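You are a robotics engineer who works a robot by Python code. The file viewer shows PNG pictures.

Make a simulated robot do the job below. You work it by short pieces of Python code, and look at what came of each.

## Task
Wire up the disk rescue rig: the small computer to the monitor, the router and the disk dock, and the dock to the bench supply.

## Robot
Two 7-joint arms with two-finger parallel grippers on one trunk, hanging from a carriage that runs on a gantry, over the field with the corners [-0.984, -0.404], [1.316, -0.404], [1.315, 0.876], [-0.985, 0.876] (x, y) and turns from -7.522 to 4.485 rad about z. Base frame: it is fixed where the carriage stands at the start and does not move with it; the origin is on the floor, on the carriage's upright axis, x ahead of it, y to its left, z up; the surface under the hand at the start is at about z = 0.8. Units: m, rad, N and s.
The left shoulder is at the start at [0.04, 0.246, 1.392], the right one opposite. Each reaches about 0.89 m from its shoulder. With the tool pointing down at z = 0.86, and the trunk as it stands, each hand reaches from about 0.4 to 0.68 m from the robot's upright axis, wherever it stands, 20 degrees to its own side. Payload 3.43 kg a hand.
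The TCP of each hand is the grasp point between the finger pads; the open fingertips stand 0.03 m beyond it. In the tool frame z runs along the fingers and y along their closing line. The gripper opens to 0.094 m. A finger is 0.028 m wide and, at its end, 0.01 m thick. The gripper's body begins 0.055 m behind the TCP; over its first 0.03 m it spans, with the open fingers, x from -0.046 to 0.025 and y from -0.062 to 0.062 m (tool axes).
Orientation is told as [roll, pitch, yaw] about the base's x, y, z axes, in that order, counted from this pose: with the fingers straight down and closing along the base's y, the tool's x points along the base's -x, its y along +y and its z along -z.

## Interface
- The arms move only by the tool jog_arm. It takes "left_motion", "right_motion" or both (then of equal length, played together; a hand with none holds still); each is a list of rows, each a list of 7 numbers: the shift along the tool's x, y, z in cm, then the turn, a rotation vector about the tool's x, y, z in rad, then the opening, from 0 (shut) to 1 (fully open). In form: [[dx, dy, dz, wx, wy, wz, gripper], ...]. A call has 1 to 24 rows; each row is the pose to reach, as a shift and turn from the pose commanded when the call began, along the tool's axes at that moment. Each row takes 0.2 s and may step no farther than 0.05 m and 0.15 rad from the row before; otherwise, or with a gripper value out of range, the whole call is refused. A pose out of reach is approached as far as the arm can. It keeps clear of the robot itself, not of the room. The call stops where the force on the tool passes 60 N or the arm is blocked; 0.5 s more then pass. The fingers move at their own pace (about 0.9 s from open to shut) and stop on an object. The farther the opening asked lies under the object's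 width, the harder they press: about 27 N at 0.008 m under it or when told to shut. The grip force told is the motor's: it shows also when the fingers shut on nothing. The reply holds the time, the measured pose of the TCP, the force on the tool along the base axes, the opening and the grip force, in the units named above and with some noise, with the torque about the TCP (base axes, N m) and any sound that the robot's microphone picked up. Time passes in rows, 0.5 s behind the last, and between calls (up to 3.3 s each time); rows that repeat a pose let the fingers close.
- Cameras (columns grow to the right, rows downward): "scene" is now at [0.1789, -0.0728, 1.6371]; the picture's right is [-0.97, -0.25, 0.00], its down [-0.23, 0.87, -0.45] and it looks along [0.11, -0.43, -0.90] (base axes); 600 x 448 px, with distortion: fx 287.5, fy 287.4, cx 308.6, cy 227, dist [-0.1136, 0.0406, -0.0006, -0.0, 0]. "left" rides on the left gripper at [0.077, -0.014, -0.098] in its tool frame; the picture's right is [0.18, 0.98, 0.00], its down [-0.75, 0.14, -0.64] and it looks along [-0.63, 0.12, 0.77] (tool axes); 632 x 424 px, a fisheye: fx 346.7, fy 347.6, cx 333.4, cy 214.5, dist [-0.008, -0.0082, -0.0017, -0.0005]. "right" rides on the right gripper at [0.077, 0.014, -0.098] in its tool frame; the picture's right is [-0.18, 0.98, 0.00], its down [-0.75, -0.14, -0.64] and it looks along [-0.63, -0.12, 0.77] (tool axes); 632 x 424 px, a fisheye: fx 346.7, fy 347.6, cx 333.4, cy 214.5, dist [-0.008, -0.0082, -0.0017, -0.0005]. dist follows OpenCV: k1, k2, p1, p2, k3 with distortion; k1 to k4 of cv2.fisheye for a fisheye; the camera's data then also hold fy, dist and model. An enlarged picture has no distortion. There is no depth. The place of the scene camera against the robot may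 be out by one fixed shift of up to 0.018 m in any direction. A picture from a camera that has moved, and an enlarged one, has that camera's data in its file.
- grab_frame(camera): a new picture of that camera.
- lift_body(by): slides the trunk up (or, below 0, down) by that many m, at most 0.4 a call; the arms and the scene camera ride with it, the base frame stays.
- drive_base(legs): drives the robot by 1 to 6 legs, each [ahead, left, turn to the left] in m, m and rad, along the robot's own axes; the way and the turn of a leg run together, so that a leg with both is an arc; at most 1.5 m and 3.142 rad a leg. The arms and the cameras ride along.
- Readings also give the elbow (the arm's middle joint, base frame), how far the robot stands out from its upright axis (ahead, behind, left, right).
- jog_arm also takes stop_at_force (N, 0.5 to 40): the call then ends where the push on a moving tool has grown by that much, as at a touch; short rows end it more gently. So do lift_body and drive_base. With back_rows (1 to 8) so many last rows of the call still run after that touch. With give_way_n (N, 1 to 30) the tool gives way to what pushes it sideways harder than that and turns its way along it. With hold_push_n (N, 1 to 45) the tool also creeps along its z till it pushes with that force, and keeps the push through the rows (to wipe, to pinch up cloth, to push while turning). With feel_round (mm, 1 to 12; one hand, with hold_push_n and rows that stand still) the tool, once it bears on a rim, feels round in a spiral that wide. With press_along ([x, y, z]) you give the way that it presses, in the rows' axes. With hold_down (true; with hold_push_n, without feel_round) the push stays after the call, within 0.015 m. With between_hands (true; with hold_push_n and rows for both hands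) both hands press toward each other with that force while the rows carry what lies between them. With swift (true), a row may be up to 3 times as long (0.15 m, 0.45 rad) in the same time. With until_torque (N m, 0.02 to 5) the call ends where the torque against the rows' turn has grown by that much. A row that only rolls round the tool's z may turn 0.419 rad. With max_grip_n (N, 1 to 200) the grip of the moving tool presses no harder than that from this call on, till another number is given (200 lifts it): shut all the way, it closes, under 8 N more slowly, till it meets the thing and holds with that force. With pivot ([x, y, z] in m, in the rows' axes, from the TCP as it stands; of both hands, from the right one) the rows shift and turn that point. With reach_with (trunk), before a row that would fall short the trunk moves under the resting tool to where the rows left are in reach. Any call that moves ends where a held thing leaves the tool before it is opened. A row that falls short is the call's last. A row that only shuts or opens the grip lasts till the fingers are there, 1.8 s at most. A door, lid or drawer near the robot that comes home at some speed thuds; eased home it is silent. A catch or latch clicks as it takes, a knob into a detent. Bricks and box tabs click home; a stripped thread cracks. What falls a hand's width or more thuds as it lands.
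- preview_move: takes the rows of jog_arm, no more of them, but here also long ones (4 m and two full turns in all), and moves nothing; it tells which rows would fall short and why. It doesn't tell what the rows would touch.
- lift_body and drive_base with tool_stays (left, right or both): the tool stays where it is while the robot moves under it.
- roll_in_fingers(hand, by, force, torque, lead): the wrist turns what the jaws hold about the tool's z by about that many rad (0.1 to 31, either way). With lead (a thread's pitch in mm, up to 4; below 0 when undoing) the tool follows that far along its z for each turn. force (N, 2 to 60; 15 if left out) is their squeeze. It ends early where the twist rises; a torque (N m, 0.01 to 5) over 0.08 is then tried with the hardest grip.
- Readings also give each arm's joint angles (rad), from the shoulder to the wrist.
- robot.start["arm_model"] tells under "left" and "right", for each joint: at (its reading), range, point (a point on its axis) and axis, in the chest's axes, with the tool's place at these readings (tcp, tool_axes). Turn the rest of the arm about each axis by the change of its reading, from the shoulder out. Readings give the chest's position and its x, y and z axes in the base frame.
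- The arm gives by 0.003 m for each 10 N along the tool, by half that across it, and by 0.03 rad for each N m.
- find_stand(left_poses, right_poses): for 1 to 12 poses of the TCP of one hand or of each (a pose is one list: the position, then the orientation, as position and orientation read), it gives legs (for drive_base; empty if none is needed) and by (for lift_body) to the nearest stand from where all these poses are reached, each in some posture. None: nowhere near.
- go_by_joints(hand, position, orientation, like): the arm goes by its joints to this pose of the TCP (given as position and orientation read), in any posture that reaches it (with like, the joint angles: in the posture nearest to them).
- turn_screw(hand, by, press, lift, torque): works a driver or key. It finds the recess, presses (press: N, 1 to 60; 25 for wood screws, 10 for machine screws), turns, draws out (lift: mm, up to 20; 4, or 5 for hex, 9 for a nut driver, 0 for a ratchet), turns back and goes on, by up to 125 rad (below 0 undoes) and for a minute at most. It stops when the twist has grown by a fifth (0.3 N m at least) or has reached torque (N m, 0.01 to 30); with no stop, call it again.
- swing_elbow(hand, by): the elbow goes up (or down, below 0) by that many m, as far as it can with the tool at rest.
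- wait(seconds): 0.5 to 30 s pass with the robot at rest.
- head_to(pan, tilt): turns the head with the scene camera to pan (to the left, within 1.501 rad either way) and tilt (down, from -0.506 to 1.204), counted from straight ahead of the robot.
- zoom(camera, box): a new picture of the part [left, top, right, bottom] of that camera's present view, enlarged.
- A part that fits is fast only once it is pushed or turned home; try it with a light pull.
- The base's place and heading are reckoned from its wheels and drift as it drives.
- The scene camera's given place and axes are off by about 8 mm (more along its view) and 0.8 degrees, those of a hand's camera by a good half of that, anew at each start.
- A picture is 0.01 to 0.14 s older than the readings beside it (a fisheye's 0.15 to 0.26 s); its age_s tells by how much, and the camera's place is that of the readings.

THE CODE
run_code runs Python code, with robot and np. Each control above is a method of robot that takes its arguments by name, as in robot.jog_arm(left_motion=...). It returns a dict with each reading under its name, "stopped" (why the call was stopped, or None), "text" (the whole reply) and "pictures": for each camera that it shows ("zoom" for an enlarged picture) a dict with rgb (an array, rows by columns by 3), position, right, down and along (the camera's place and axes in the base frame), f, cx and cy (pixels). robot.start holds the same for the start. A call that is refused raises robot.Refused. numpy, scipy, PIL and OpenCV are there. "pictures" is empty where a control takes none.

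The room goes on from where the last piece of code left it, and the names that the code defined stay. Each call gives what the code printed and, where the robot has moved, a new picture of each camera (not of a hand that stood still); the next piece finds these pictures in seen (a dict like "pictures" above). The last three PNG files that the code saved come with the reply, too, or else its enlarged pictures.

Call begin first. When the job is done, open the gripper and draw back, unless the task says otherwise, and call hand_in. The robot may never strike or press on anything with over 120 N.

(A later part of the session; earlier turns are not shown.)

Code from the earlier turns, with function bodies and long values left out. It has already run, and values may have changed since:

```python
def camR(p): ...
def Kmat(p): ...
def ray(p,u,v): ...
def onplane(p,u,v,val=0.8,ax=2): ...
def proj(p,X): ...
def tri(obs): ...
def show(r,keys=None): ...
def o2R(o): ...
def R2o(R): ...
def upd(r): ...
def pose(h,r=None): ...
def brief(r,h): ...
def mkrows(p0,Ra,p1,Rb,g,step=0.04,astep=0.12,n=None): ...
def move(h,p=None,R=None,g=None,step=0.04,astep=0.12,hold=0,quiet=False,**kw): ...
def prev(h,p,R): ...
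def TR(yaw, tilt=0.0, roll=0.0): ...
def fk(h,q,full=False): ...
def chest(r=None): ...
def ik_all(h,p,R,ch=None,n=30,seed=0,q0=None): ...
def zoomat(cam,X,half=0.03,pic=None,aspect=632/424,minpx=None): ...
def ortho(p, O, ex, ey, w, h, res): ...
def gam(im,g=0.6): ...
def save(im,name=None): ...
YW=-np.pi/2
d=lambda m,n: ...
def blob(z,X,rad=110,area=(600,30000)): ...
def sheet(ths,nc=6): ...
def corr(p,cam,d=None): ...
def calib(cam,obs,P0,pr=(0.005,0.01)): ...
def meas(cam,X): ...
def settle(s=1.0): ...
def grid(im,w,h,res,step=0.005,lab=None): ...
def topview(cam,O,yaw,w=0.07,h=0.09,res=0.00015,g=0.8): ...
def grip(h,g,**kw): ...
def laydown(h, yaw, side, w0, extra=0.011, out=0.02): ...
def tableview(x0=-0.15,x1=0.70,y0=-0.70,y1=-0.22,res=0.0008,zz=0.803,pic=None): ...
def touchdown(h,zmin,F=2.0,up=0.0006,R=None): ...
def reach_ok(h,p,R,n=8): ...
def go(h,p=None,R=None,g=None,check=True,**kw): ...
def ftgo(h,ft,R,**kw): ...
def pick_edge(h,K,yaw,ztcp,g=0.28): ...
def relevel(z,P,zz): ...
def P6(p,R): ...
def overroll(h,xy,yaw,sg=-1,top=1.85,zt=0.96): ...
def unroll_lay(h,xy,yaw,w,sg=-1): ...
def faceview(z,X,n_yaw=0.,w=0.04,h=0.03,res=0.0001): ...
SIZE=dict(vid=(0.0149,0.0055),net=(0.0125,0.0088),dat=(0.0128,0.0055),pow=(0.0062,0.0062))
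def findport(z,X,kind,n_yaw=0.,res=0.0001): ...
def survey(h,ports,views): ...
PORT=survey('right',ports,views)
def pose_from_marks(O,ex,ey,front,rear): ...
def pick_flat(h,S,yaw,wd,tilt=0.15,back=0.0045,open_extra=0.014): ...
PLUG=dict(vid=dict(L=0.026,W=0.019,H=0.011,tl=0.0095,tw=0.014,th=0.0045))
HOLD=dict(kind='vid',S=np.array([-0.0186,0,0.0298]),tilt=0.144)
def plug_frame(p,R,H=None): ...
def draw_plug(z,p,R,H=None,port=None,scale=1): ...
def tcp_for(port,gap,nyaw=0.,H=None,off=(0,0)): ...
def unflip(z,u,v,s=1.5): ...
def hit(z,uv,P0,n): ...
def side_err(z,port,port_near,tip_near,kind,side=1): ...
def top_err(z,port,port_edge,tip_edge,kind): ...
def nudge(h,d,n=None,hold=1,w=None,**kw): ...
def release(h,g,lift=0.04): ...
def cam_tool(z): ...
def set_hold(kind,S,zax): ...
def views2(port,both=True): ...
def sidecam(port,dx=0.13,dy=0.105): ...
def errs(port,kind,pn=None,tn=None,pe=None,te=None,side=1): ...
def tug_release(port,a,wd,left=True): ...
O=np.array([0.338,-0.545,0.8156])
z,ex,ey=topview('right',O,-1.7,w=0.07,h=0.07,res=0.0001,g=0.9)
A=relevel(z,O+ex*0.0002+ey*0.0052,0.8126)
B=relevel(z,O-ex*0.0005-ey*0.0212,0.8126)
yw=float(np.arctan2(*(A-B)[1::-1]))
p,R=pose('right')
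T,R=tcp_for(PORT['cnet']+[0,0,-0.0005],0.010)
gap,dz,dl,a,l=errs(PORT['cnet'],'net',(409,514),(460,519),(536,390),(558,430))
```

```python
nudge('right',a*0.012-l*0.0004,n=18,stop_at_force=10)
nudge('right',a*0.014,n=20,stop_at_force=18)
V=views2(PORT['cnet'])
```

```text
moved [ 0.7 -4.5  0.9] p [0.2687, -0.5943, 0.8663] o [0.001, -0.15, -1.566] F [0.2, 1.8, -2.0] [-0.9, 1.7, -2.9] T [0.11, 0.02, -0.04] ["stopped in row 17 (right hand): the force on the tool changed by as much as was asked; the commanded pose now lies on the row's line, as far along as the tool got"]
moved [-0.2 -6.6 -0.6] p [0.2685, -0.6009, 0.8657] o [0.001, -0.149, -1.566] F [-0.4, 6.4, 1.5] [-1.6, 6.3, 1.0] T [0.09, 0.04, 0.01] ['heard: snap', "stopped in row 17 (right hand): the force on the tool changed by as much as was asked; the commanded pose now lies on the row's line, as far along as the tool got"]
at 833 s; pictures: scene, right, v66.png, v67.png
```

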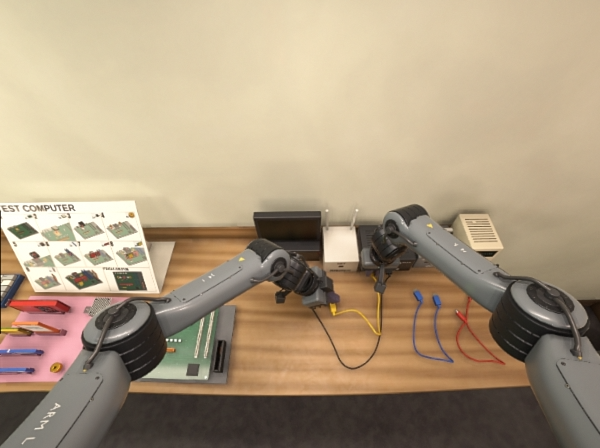

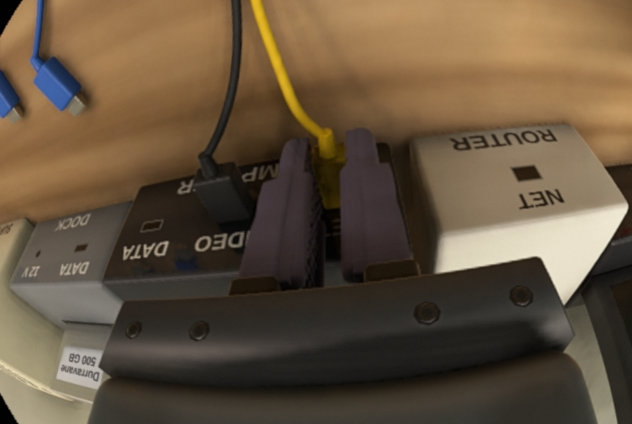

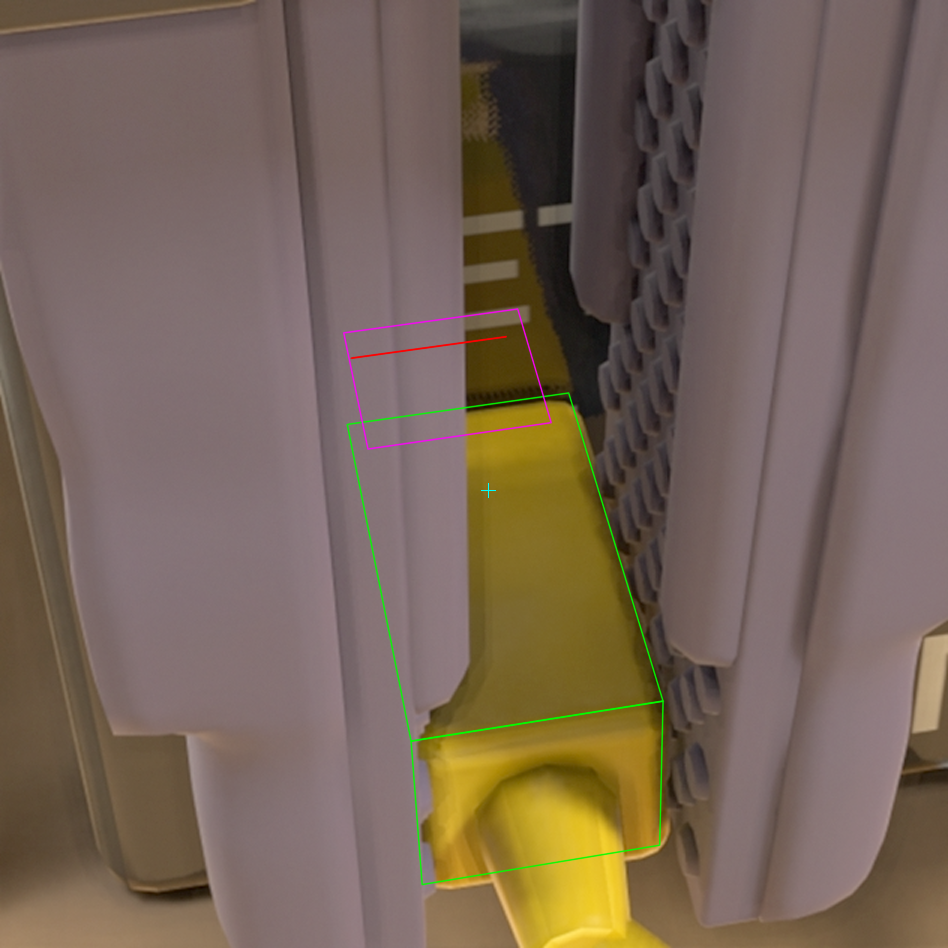

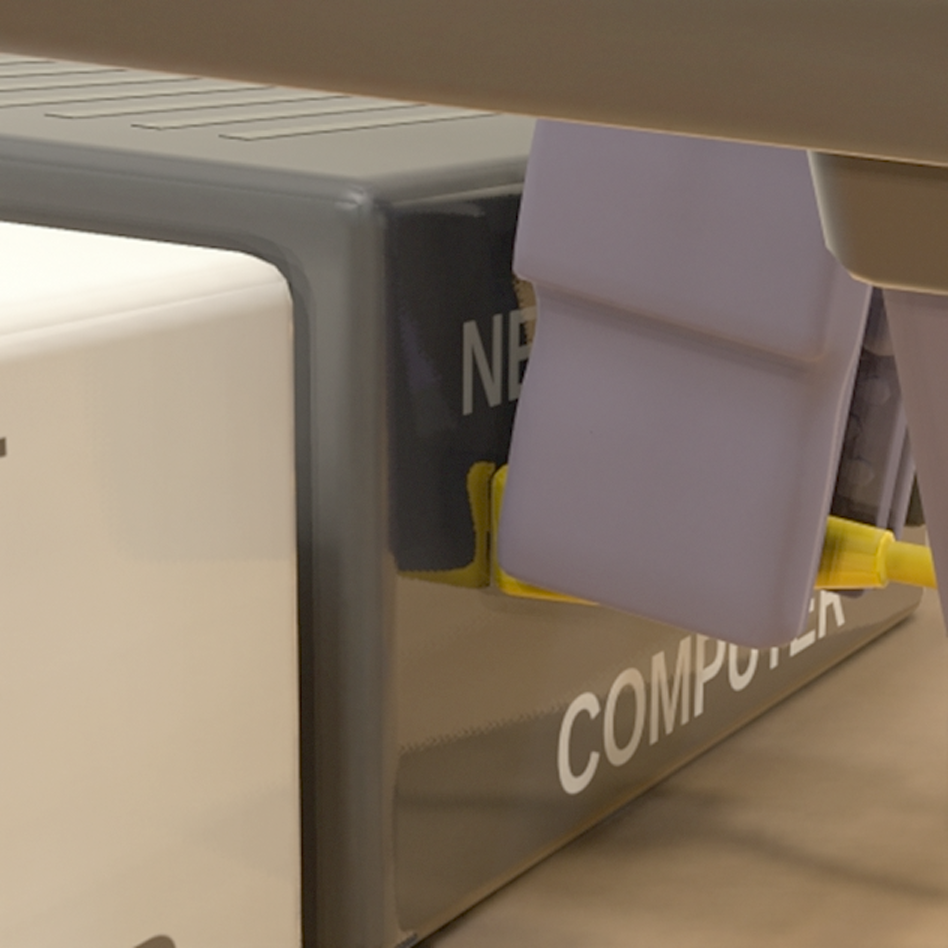

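```python
def release(h,g,lift=0.04):
    F=np.array(settle(0.5)[h+'_contact_force'])
    if np.linalg.norm(F)>2.5: nudge(h,F/2500*np.array([0.3,0.8,0.2]),n=2)
    grip(h,g); p,R=pose(h)
    go(h,p+np.array([0,0.004,0.02]),R,step=0.004); go(h,p+np.array([0,0.012,lift]),R,step=0.01)
tug_release(PORT['cnet'],a,0.014)
go('left',[0.48,-0.49,0.94],TR(-np.pi+0.1,0.6),step=0.02)
go('left',[0.66,-0.44,1.0],TR(-2.6,0.55))
go('right',[0.33,-0.55,0.93],TR(-1.5,0.15),g=0.42)
go('right',[0.392,-0.515,0.875],TR(-1.5,0.15),quiet=False)
O=np.array([0.39,-0.52,0.8126]); z,ex,ey=topview('right',O,-1.5,w=0.07,h=0.08,res=0.0001,g=0.9)
```

```text
moved [ 0.   0.2 -0.2] p [0.2685, -0.6007, 0.8655] o [0.0, -0.157, -1.57] F [-0.5, -1.6, -2.5] [-1.0, -3.5, -1.4] T [-0.02, 0.05, 0.0] []
moved [-0.1  0.3 -0.3] p [0.2684, -0.6004, 0.8652] o [0.002, -0.165, -1.568] F [0.1, -2.0, -1.6] [0.5, -3.3, -0.7] T [-0.05, -0.01, 0.01] ["stopped in row 11 (right hand): the force on the tool changed by as much as was asked; the commanded pose now lies on the row's line, as far along as the tool got"]
moved [ 0.1 -0.4  0.4] p [0.2685, -0.6008, 0.8656] o [-0.002, -0.156, -1.565] F [-1.3, 3.7, -1.3] [-0.8, 2.7, -0.9] T [0.08, 0.03, -0.04] ["stopped in row 11 (right hand): the force on the tool changed by as much as was asked; the commanded pose now lies on the row's line, as far along as the tool got"]
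t=843.6 right p=[0.2682, -0.6009, 0.867] o=[0.0, -0.163, -1.565] F=[0.0, 0.3, -0.3] T=[-0.01, 0.01, -0.02] w=0.0269 gf=0.0 stopped=None
t=857.2 right p=[0.3916, -0.5129, 0.8737] o=[0.001, -0.15, -1.501] F=[-0.4, 0.1, -0.4] T=[0.03, 0.02, 0.0] w=0.0399 gf=0.1 stopped=None
at 857 s; pictures: scene, right, left, v68.png, v69.png, v70.png
```

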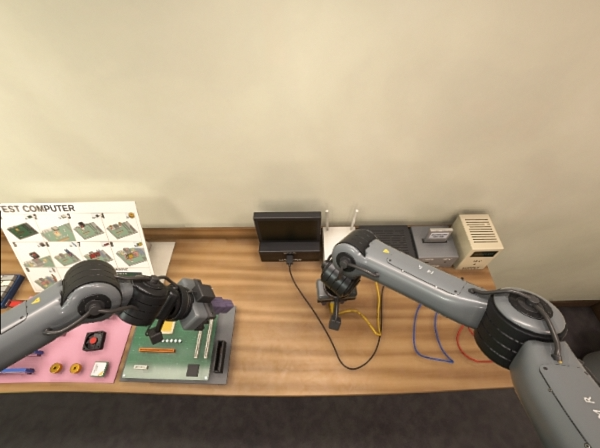

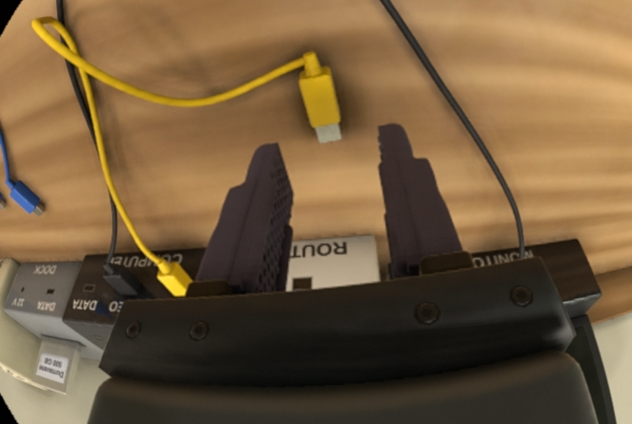

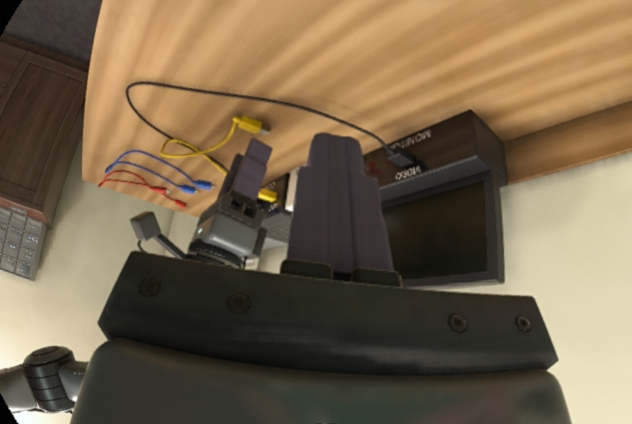

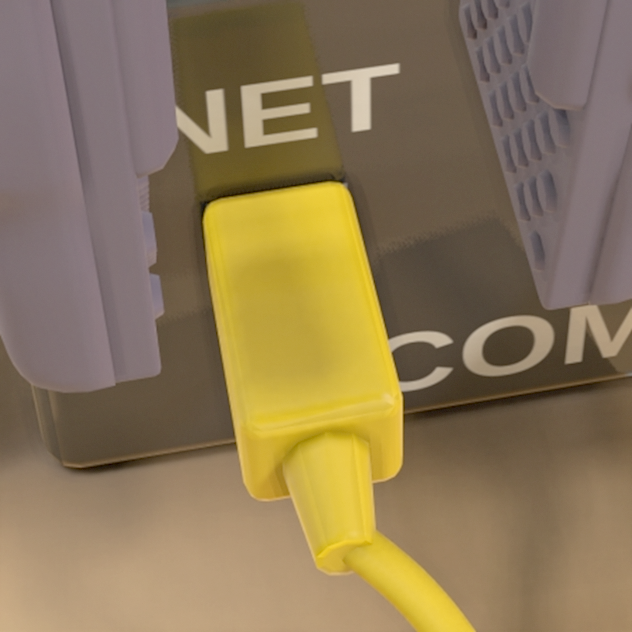

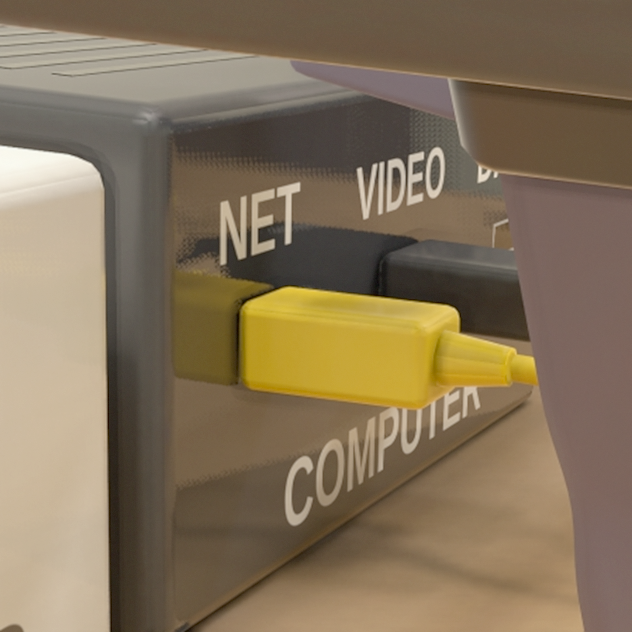

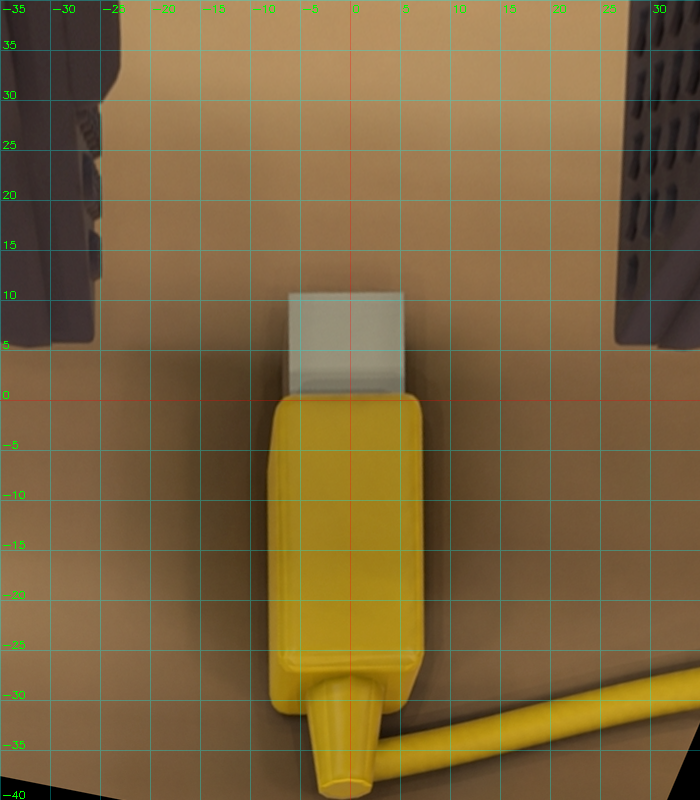

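```python
def pick_high(h,S,yaw,wd,tilt=0.05,back=0.004,clear=0.0045,open_extra=0.012):
    a=np.array([np.cos(yaw),np.sin(yaw),0]); R=TR(yaw,tilt)
    ft=np.array([S[0],S[1],0])-a*(back+0.0138); ft[2]=0.8003+clear+0.014*np.sin(tilt)
    T=ft-0.030*R[:,2]; g=(wd+open_extra)/0.094
    go(h,T+[0,0,0.028],R,g=g,hold=1)
    go(h,T+[0,0,0.010],R,step=0.004,quiet=False)
    nudge(h,T-pose(h)[0],n=10,stop_at_force=3)
    e=T-pose(h)[0]; print('err',e)
    if abs(e@a)>0.0012 or abs(e[2])>0.0012: nudge(h,e*0.7,n=4,stop_at_force=3)
    print('T',T); return grip(h,0.0,max_grip_n=200)
S,yw=pose_from_marks(O,ex,ey,(-0.2,0.6),(0.1,-25.8)); print(S,yw)
r=pick_high('right',S,yw,0.014)
set_hold('net',S,0.8063); HOLD['S'][1]=-0.0004
p,R=pose('right')
go('right',p+[0,0,0.03],R,step=0.01)
T,R=tcp_for(PORT['rout']+[0,0,-0.0005],0.010)
go('right',T+[0.005,0.02,0.012],R,step=0.012)
go('right',T,R,step=0.005,quiet=False); print(T)
sidecam(PORT['rout'])
V=views2(PORT['rout'])
```

```text
[ 0.3902 -0.5206  0.8126] -1.4886368527357077
t=861.4 right p=[0.3872, -0.5001, 0.8455] o=[-0.001, -0.042, -1.487] F=[0.0, -0.4, -0.1] T=[0.0, 0.03, -0.02] w=0.0259 gf=0.1 stopped=None
moved [  2.6  -0.2 -10. ] p [0.3898, -0.5003, 0.8355] o [-0.001, -0.042, -1.487] F [0.7, -0.6, 0.7] [-0.2, 0.1, 0.6] T [0.01, 0.0, 0.02] []
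err [-0.0011 -0.0011 -0.    ]
T [ 0.3887 -0.5014  0.8355]
t=866.3 right p=[0.39, -0.5004, 0.8357] o=[-0.001, -0.042, -1.487] F=[1.1, 0.4, 0.1] T=[0.02, 0.0, -0.02] w=0.014 gf=26.4 stopped=None
shoulder in tool [-0.0177 -0.002   0.0288] [-0.0189 -0.0014  0.0302]
{'kind': 'net', 'S': array([-0.0177,  0.    ,  0.0288]), 'tilt': 0.04200000000000004}
t=873.3 right p=[0.3622, -0.5798, 0.8701] o=[0.007, -0.044, -1.57] F=[-1.1, 0.4, 1.0] T=[0.01, 0.0, -0.01] w=0.0139 gf=27.6 stopped=None
[ 0.3598 -0.5806  0.8685]
t=879.2 left p=[0.4876, -0.5149, 0.8686] o=[-0.003, -0.6, -3.124] F=[-0.8, 0.6, 0.1] T=[0.01, -0.03, 0.01] w=0.0001 gf=10.3 stopped=None
[0.8051, -0.3021, 1.1919]
at 879 s; pictures: scene, right, left, v71.png, v72.png, v73.png
```

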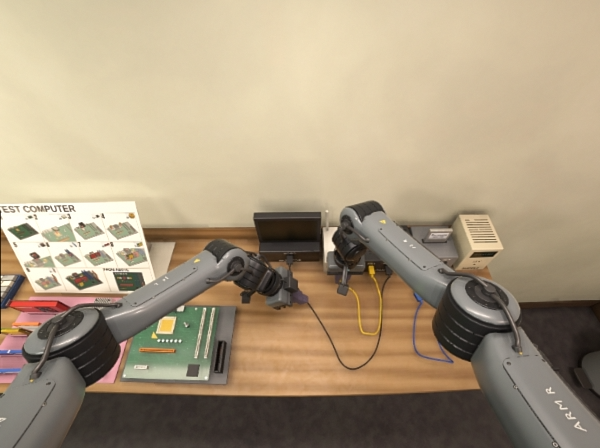

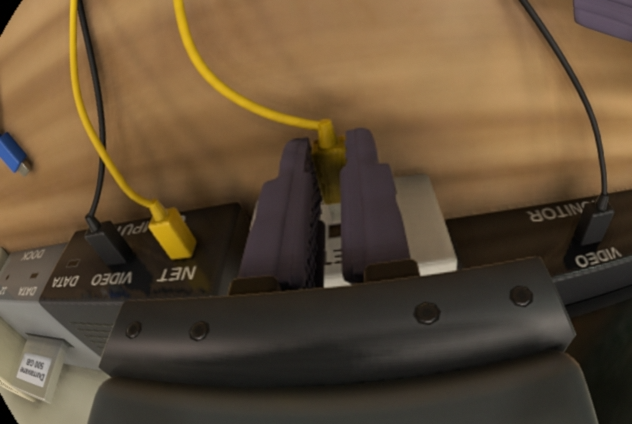

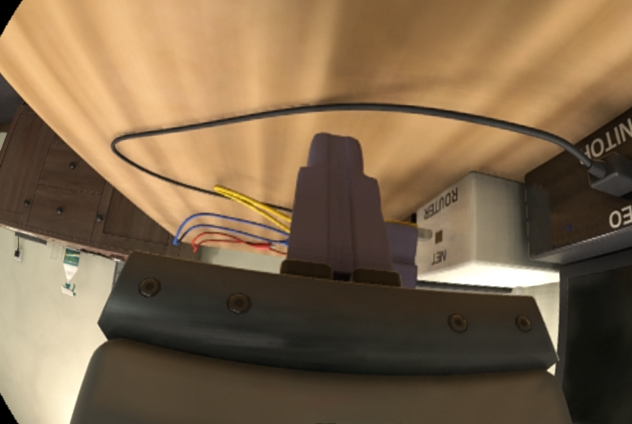

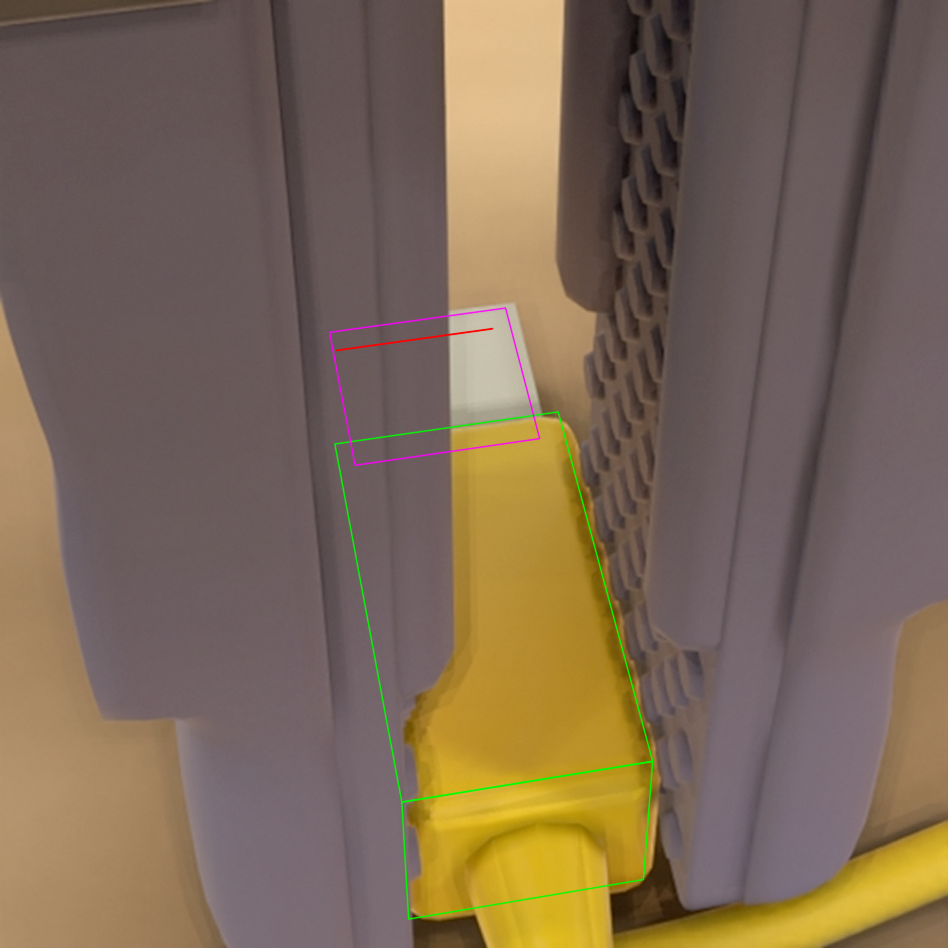

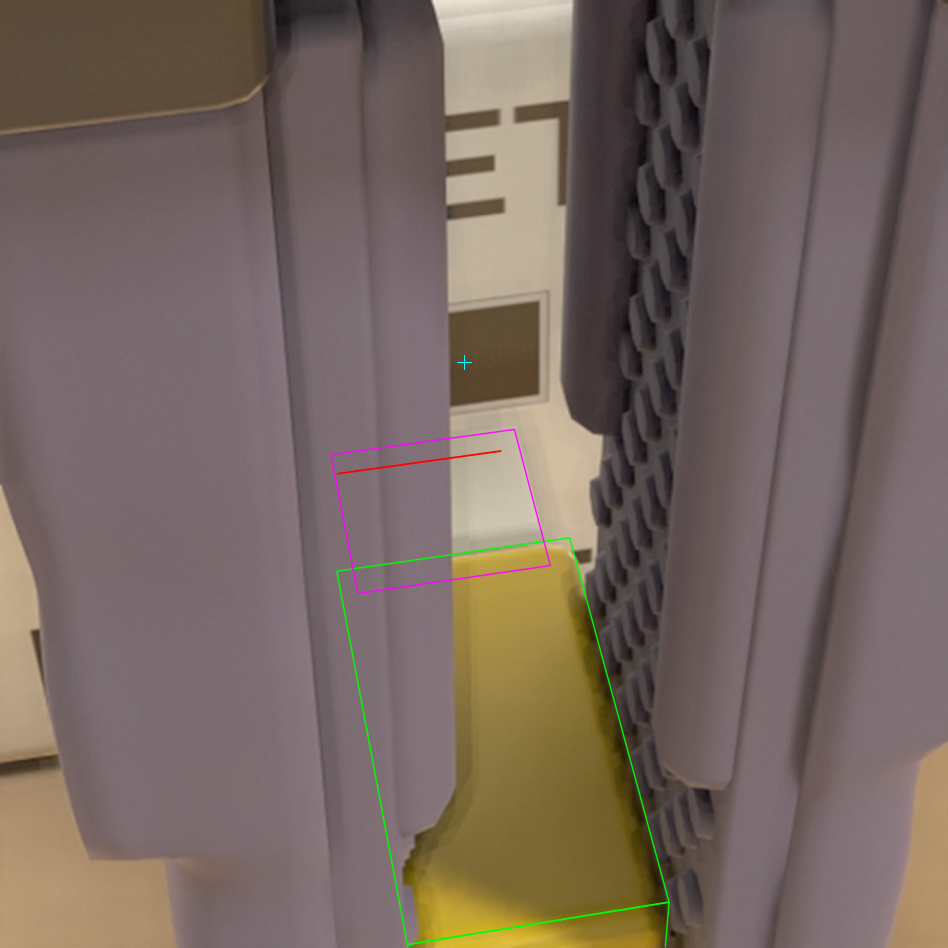

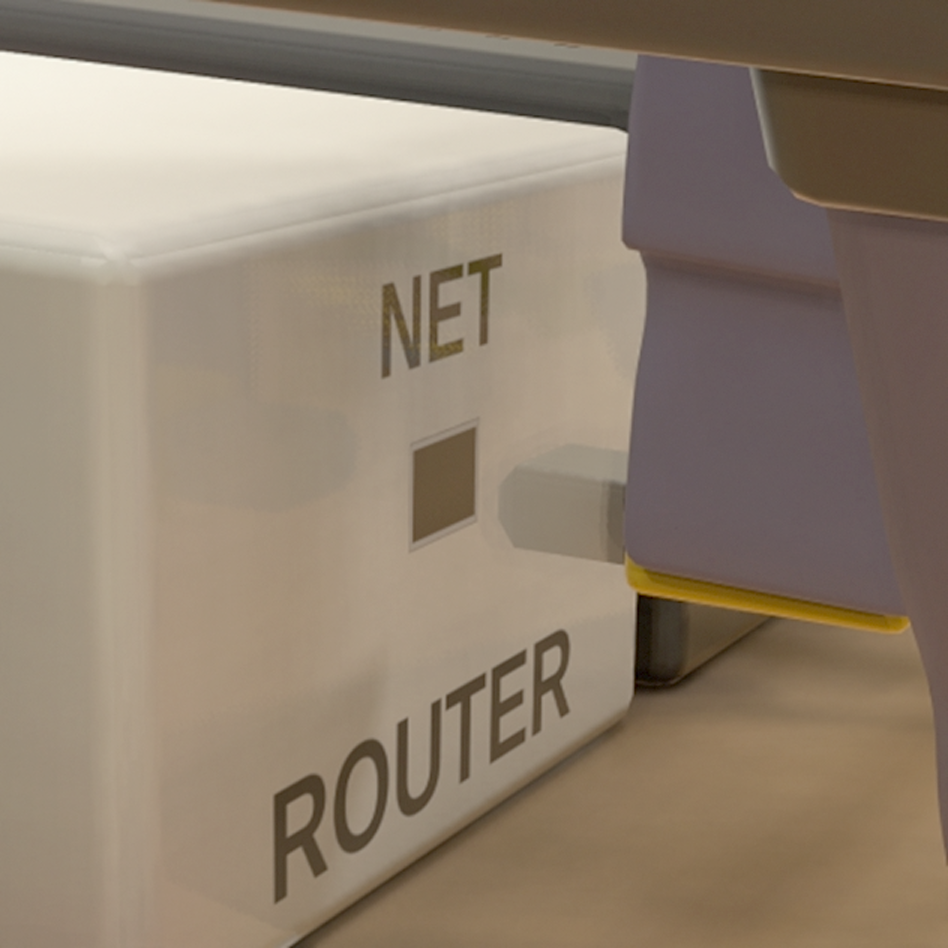

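```python
gap,dz,dl,a,l=errs(PORT['rout'],'net',(411,496),(499,504),(540,348),(522,450))
nudge('right',a*(gap-0.0035)-l*dl*0.8-np.array([0,0,dz-0.0003]))
V=views2(PORT['rout'])
```

```text
side: gap 10.0, tip above 1.2
top: tip left 3.07; by model: gap 8.2 above -0.6 left 3.2
moved [-1.8 -8.2 -0.5] p [0.36, -0.5884, 0.8693] o [0.006, -0.044, -1.571] F [0.5, -0.6, -0.8] [-0.2, -0.9, 0.1] T [0.0, -0.02, -0.02] []
at 882 s; pictures: scene, right, v74.png, v75.png
```

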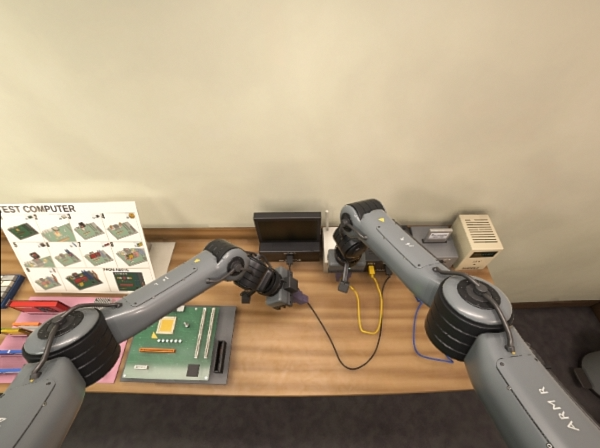

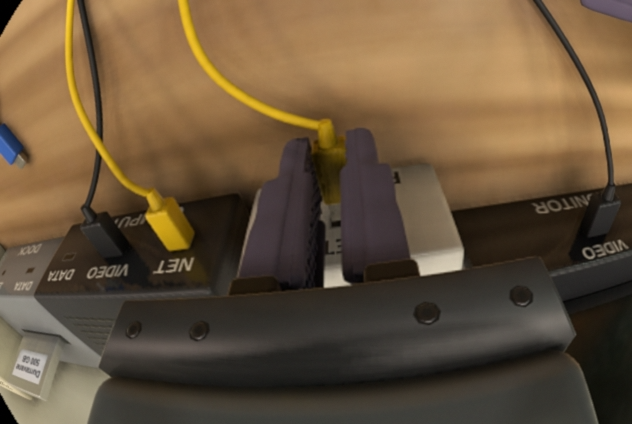

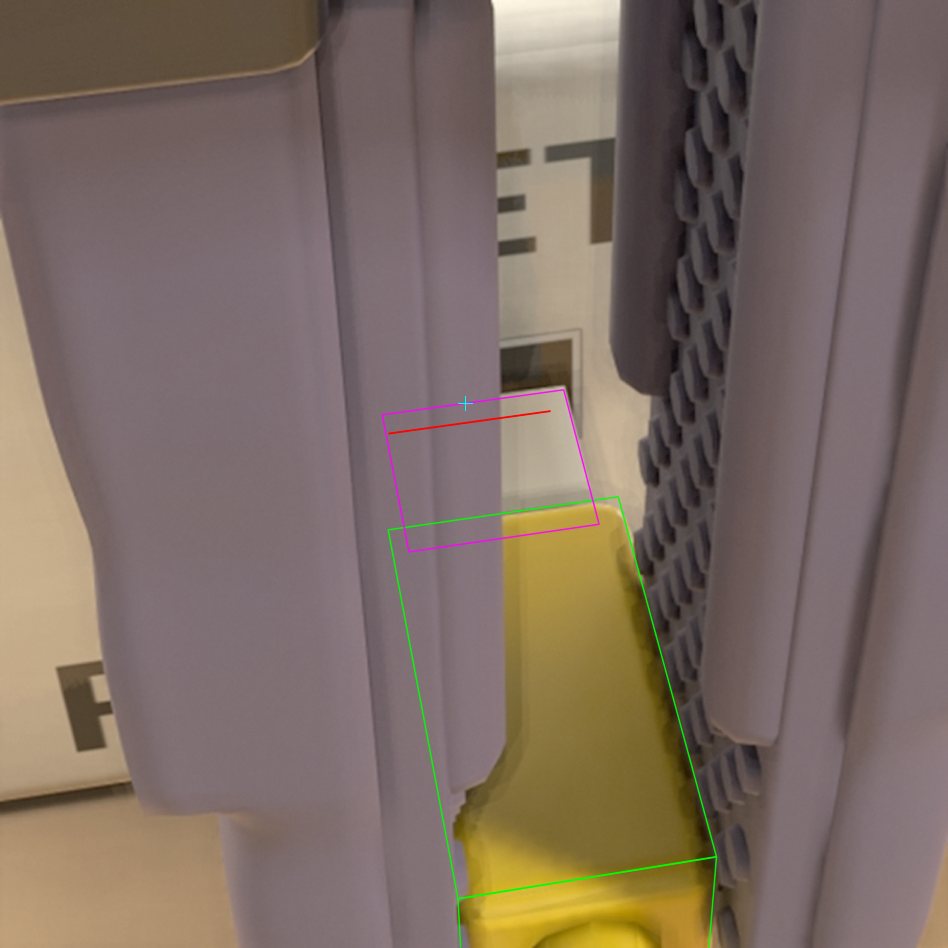

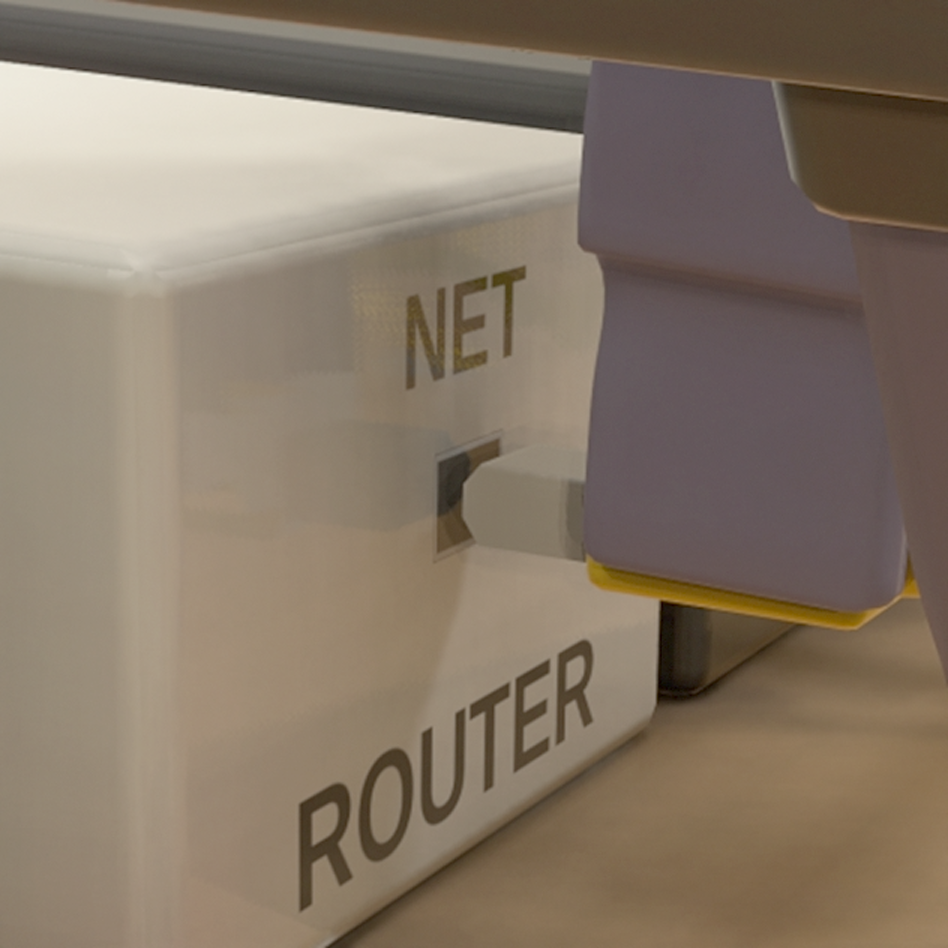

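```python
gap,dz,dl,a,l=errs(PORT['rout'],'net',(435,507),(463,500),(573,375),(570,405))
nudge('right',a*(gap-0.002)-l*dl*0.7-np.array([0,0,(dz-0.0002)*0.8]),n=4)
nudge('right',a*0.007,n=14,stop_at_force=4)
V=views2(PORT['rout'])
```

```text
side: gap 2.0, tip above 0.7
top: tip left 0.69; by model: gap 1.7 above -1.3 left 0.9
moved [-3.1  0.9  0.2] p [0.3569, -0.5875, 0.8695] o [0.006, -0.044, -1.571] F [0.6, 0.1, -0.1] [-0.3, -0.1, -0.9] T [-0.01, -0.01, 0.0] []
moved [ 1.2 -5.4 -1.5] p [0.3581, -0.5929, 0.868] o [0.006, -0.044, -1.571] F [0.2, 0.2, -0.2] [0.5, -0.5, 0.6] T [-0.03, 0.0, 0.01] ["stopped in row 12 (right hand): the force on the tool changed by as much as was asked; the commanded pose now lies on the row's line, as far along as the tool got"]
at 888 s; pictures: scene, right, v76.png, v77.png
```

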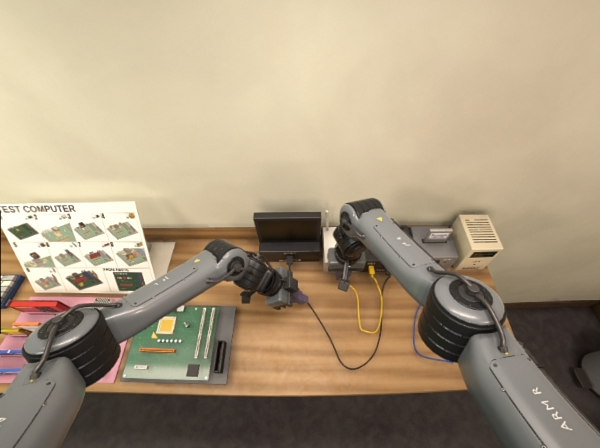

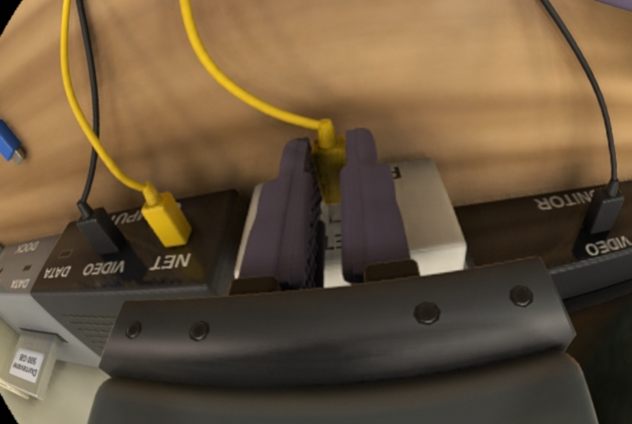

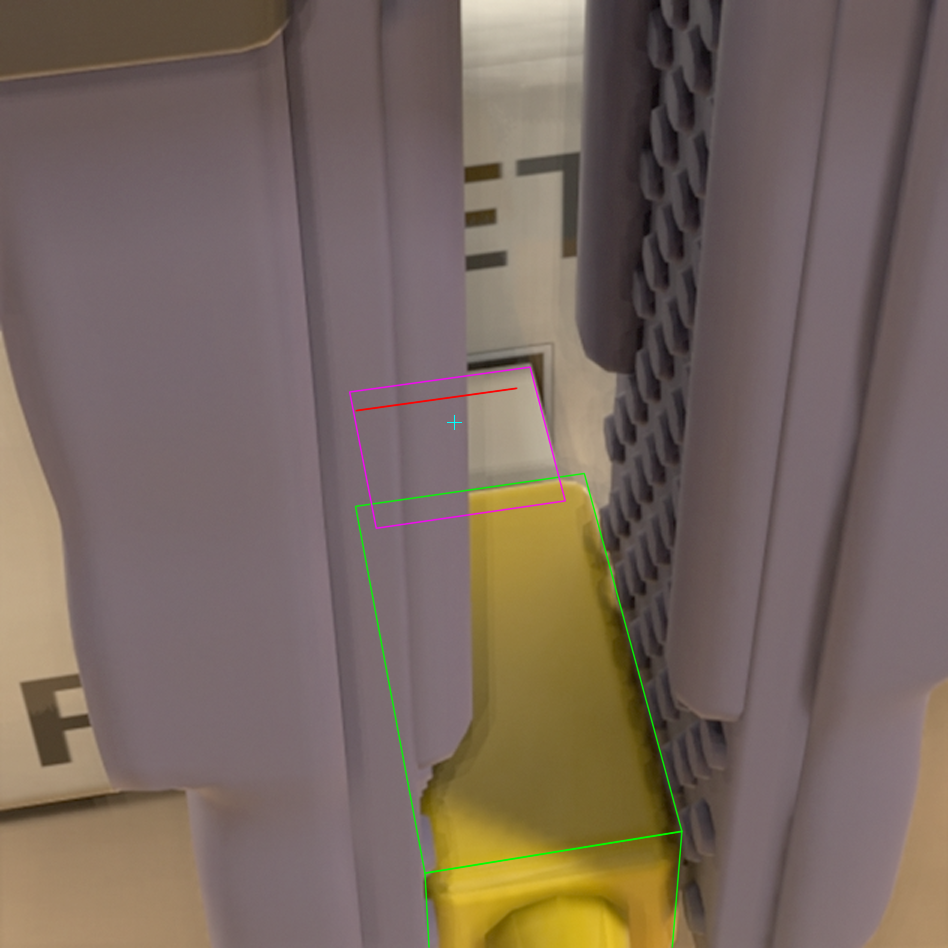

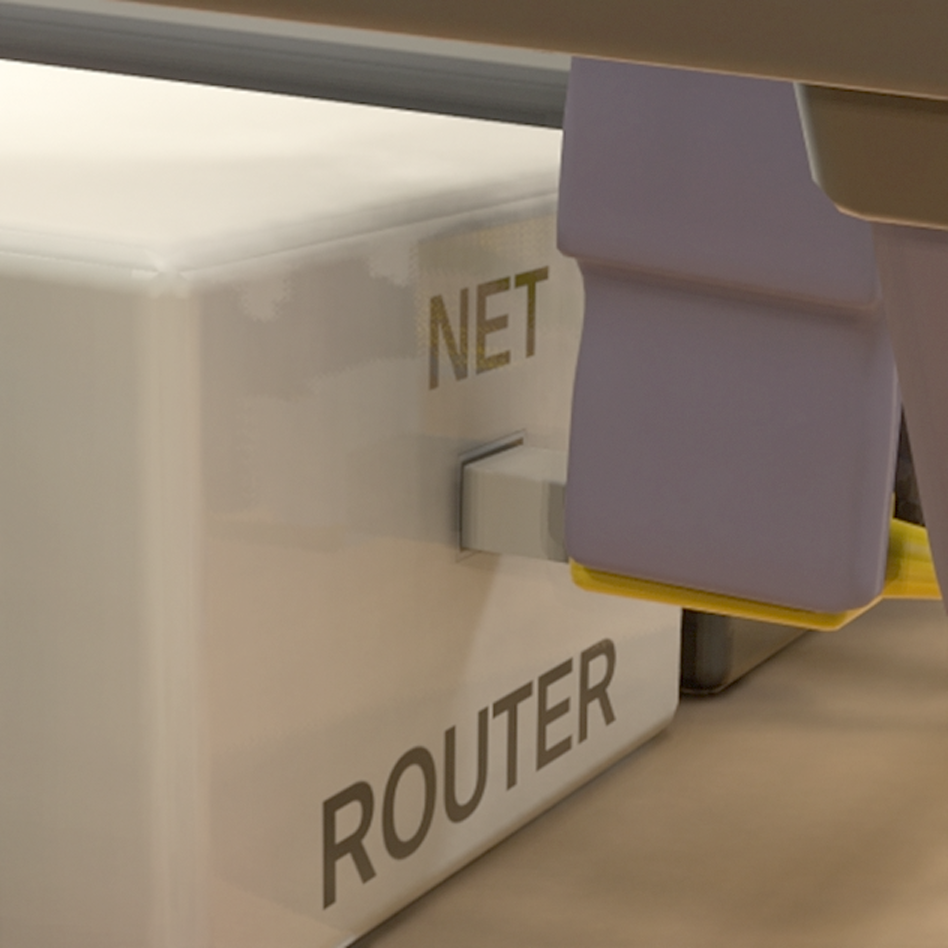

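```python
nudge('right',a*0.012+np.array([0,0,0.0003]),n=18,stop_at_force=10)
nudge('right',a*0.016,n=20,stop_at_force=18)
V=views2(PORT['rout'])
```

```text
moved [ 1.  -5.2  0. ] p [0.3591, -0.5981, 0.868] o [0.01, -0.036, -1.569] F [0.3, -1.5, -5.8] [0.5, 2.4, -2.4] T [0.17, 0.0, 0.04] ["stopped in row 15 (right hand): the force on the tool changed by as much as was asked; the commanded pose now lies on the row's line, as far along as the tool got"]
moved [-0.4 -5.9 -0.3] p [0.3587, -0.604, 0.8677] o [0.006, -0.031, -1.571] F [1.4, 5.7, -1.1] [0.7, 5.5, -0.6] T [0.24, -0.01, 0.03] ['heard: snap', "stopped in row 19 (right hand): the force on the tool changed by as much as was asked; the commanded pose now lies on the row's line, as far along as the tool got"]
at 897 s; pictures: scene, right, v78.png, v79.png
```

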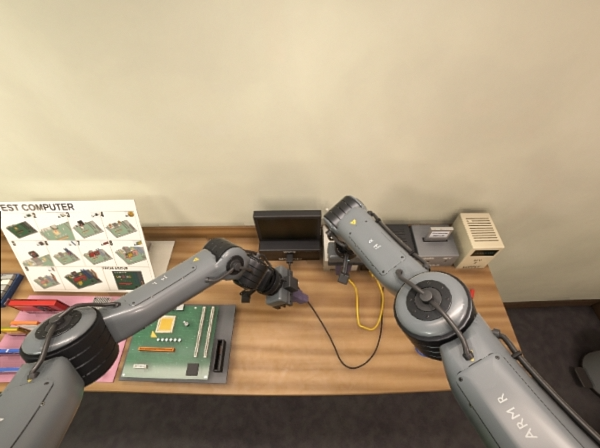

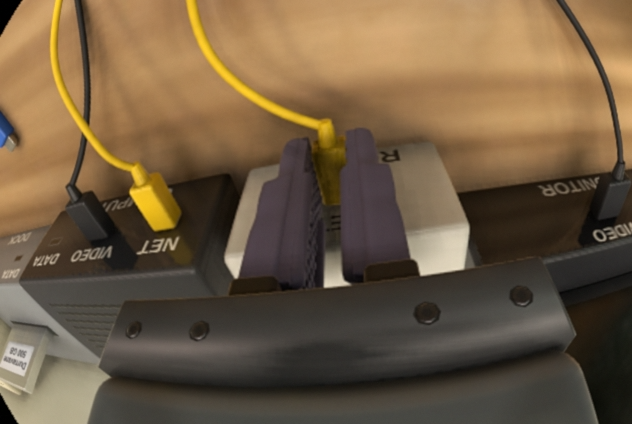

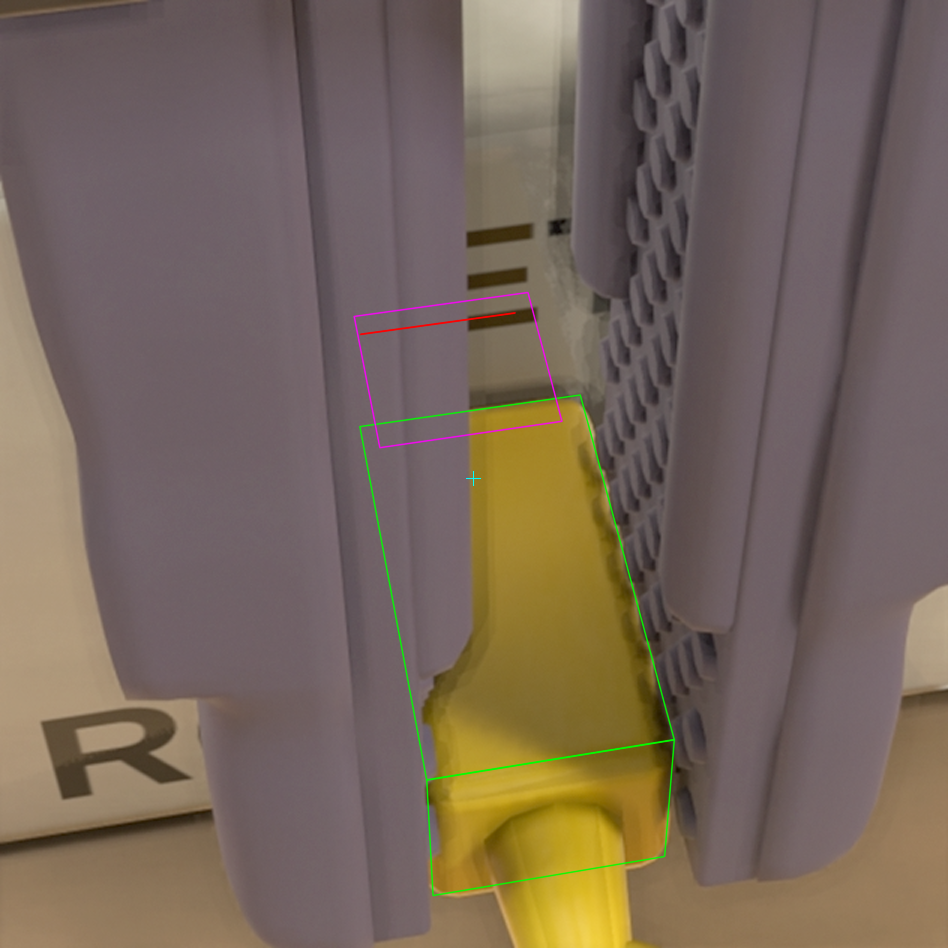

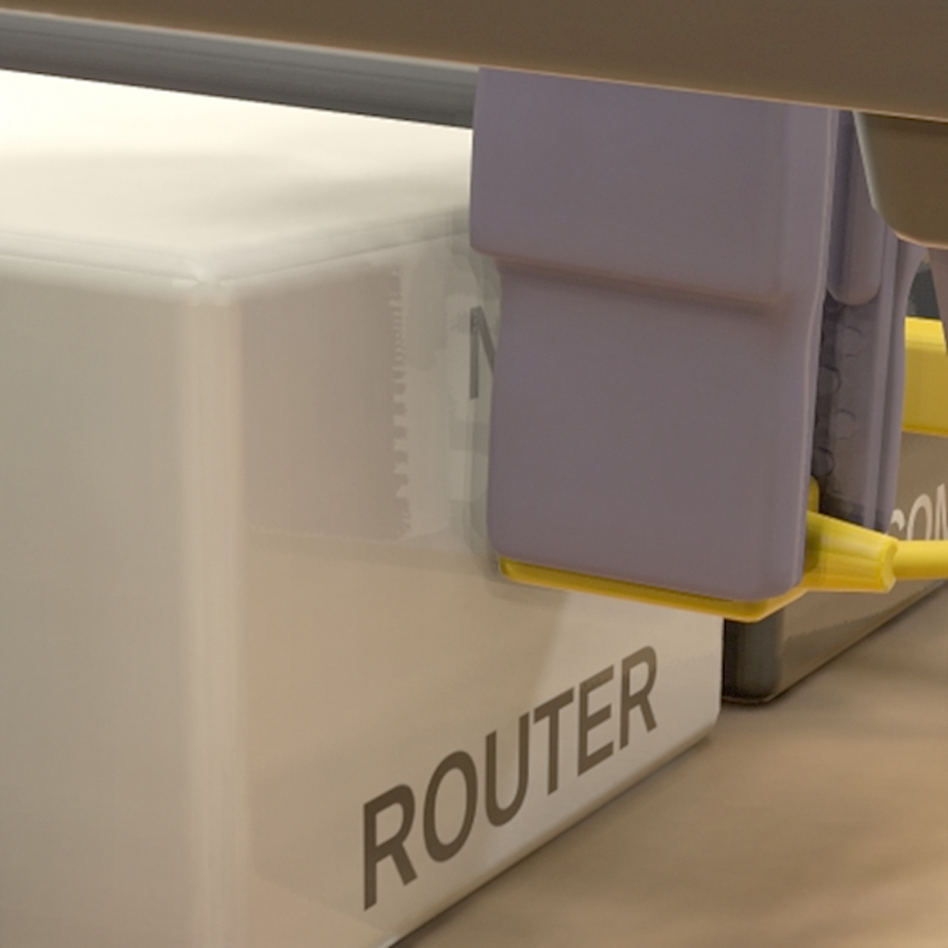

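```python
tug_release(PORT['rout'],a,0.014)
go('left',[0.56,-0.48,0.95],TR(-np.pi+0.1,0.6),step=0.02)
go('left',[0.66,-0.44,1.02],TR(-2.6,0.55))
go('right',[0.33,-0.54,0.96],TR(YW,0.25),g=1.0)
r=upd(robot.drive_base(legs=[[0.03,-0.18,0]])); r=settle(); print(r['robot x, y, heading'],r['chest position']); brief(r,'right')
```

```text
moved [ 0.3  0.4 -0.2] p [0.359, -0.6036, 0.8675] o [0.007, -0.035, -1.572] F [0.4, -1.7, -6.8] [-1.8, -2.1, -6.5] T [0.2, 0.03, -0.02] []
moved [-0.9  0.4 -0.6] p [0.3581, -0.6032, 0.8669] o [0.008, -0.042, -1.574] F [-0.4, -2.9, -5.4] [0.8, -2.4, -4.7] T [0.06, 0.0, 0.0] []
moved [ 0.1 -0.3  0.1] p [0.3582, -0.6035, 0.867] o [0.005, -0.034, -1.573] F [-1.1, 2.0, 0.0] [-1.8, 5.5, 1.6] T [0.11, -0.01, 0.03] ["stopped in row 9 (right hand): the force on the tool changed by as much as was asked; the commanded pose now lies on the row's line, as far along as the tool got"]
moved [ 0.1  0.1 -0.1] p [0.3583, -0.6034, 0.8669] o [0.002, -0.038, -1.574] F [-0.8, -0.2, -0.6] [-2.1, -0.1, 0.0] T [0.02, 0.08, 0.02] []
t=909.8 right p=[0.3583, -0.6035, 0.867] o=[0.002, -0.038, -1.574] F=[-0.5, 1.1, -0.2] T=[0.01, -0.01, 0.04] w=0.027 gf=0.1 stopped=None
[0.2818, -0.0099, -1.577] [0.2794, -0.0091, 1.3503]
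t=924.1 right p=[0.1488, -0.5667, 0.9611] o=[-0.001, -0.254, -1.569] F=[-0.7, -0.8, -0.2] T=[-0.01, 0.01, 0.01] w=0.0936 gf=0.1 stopped=None
at 924 s; pictures: scene, right, left, v80.png, v81.png
```

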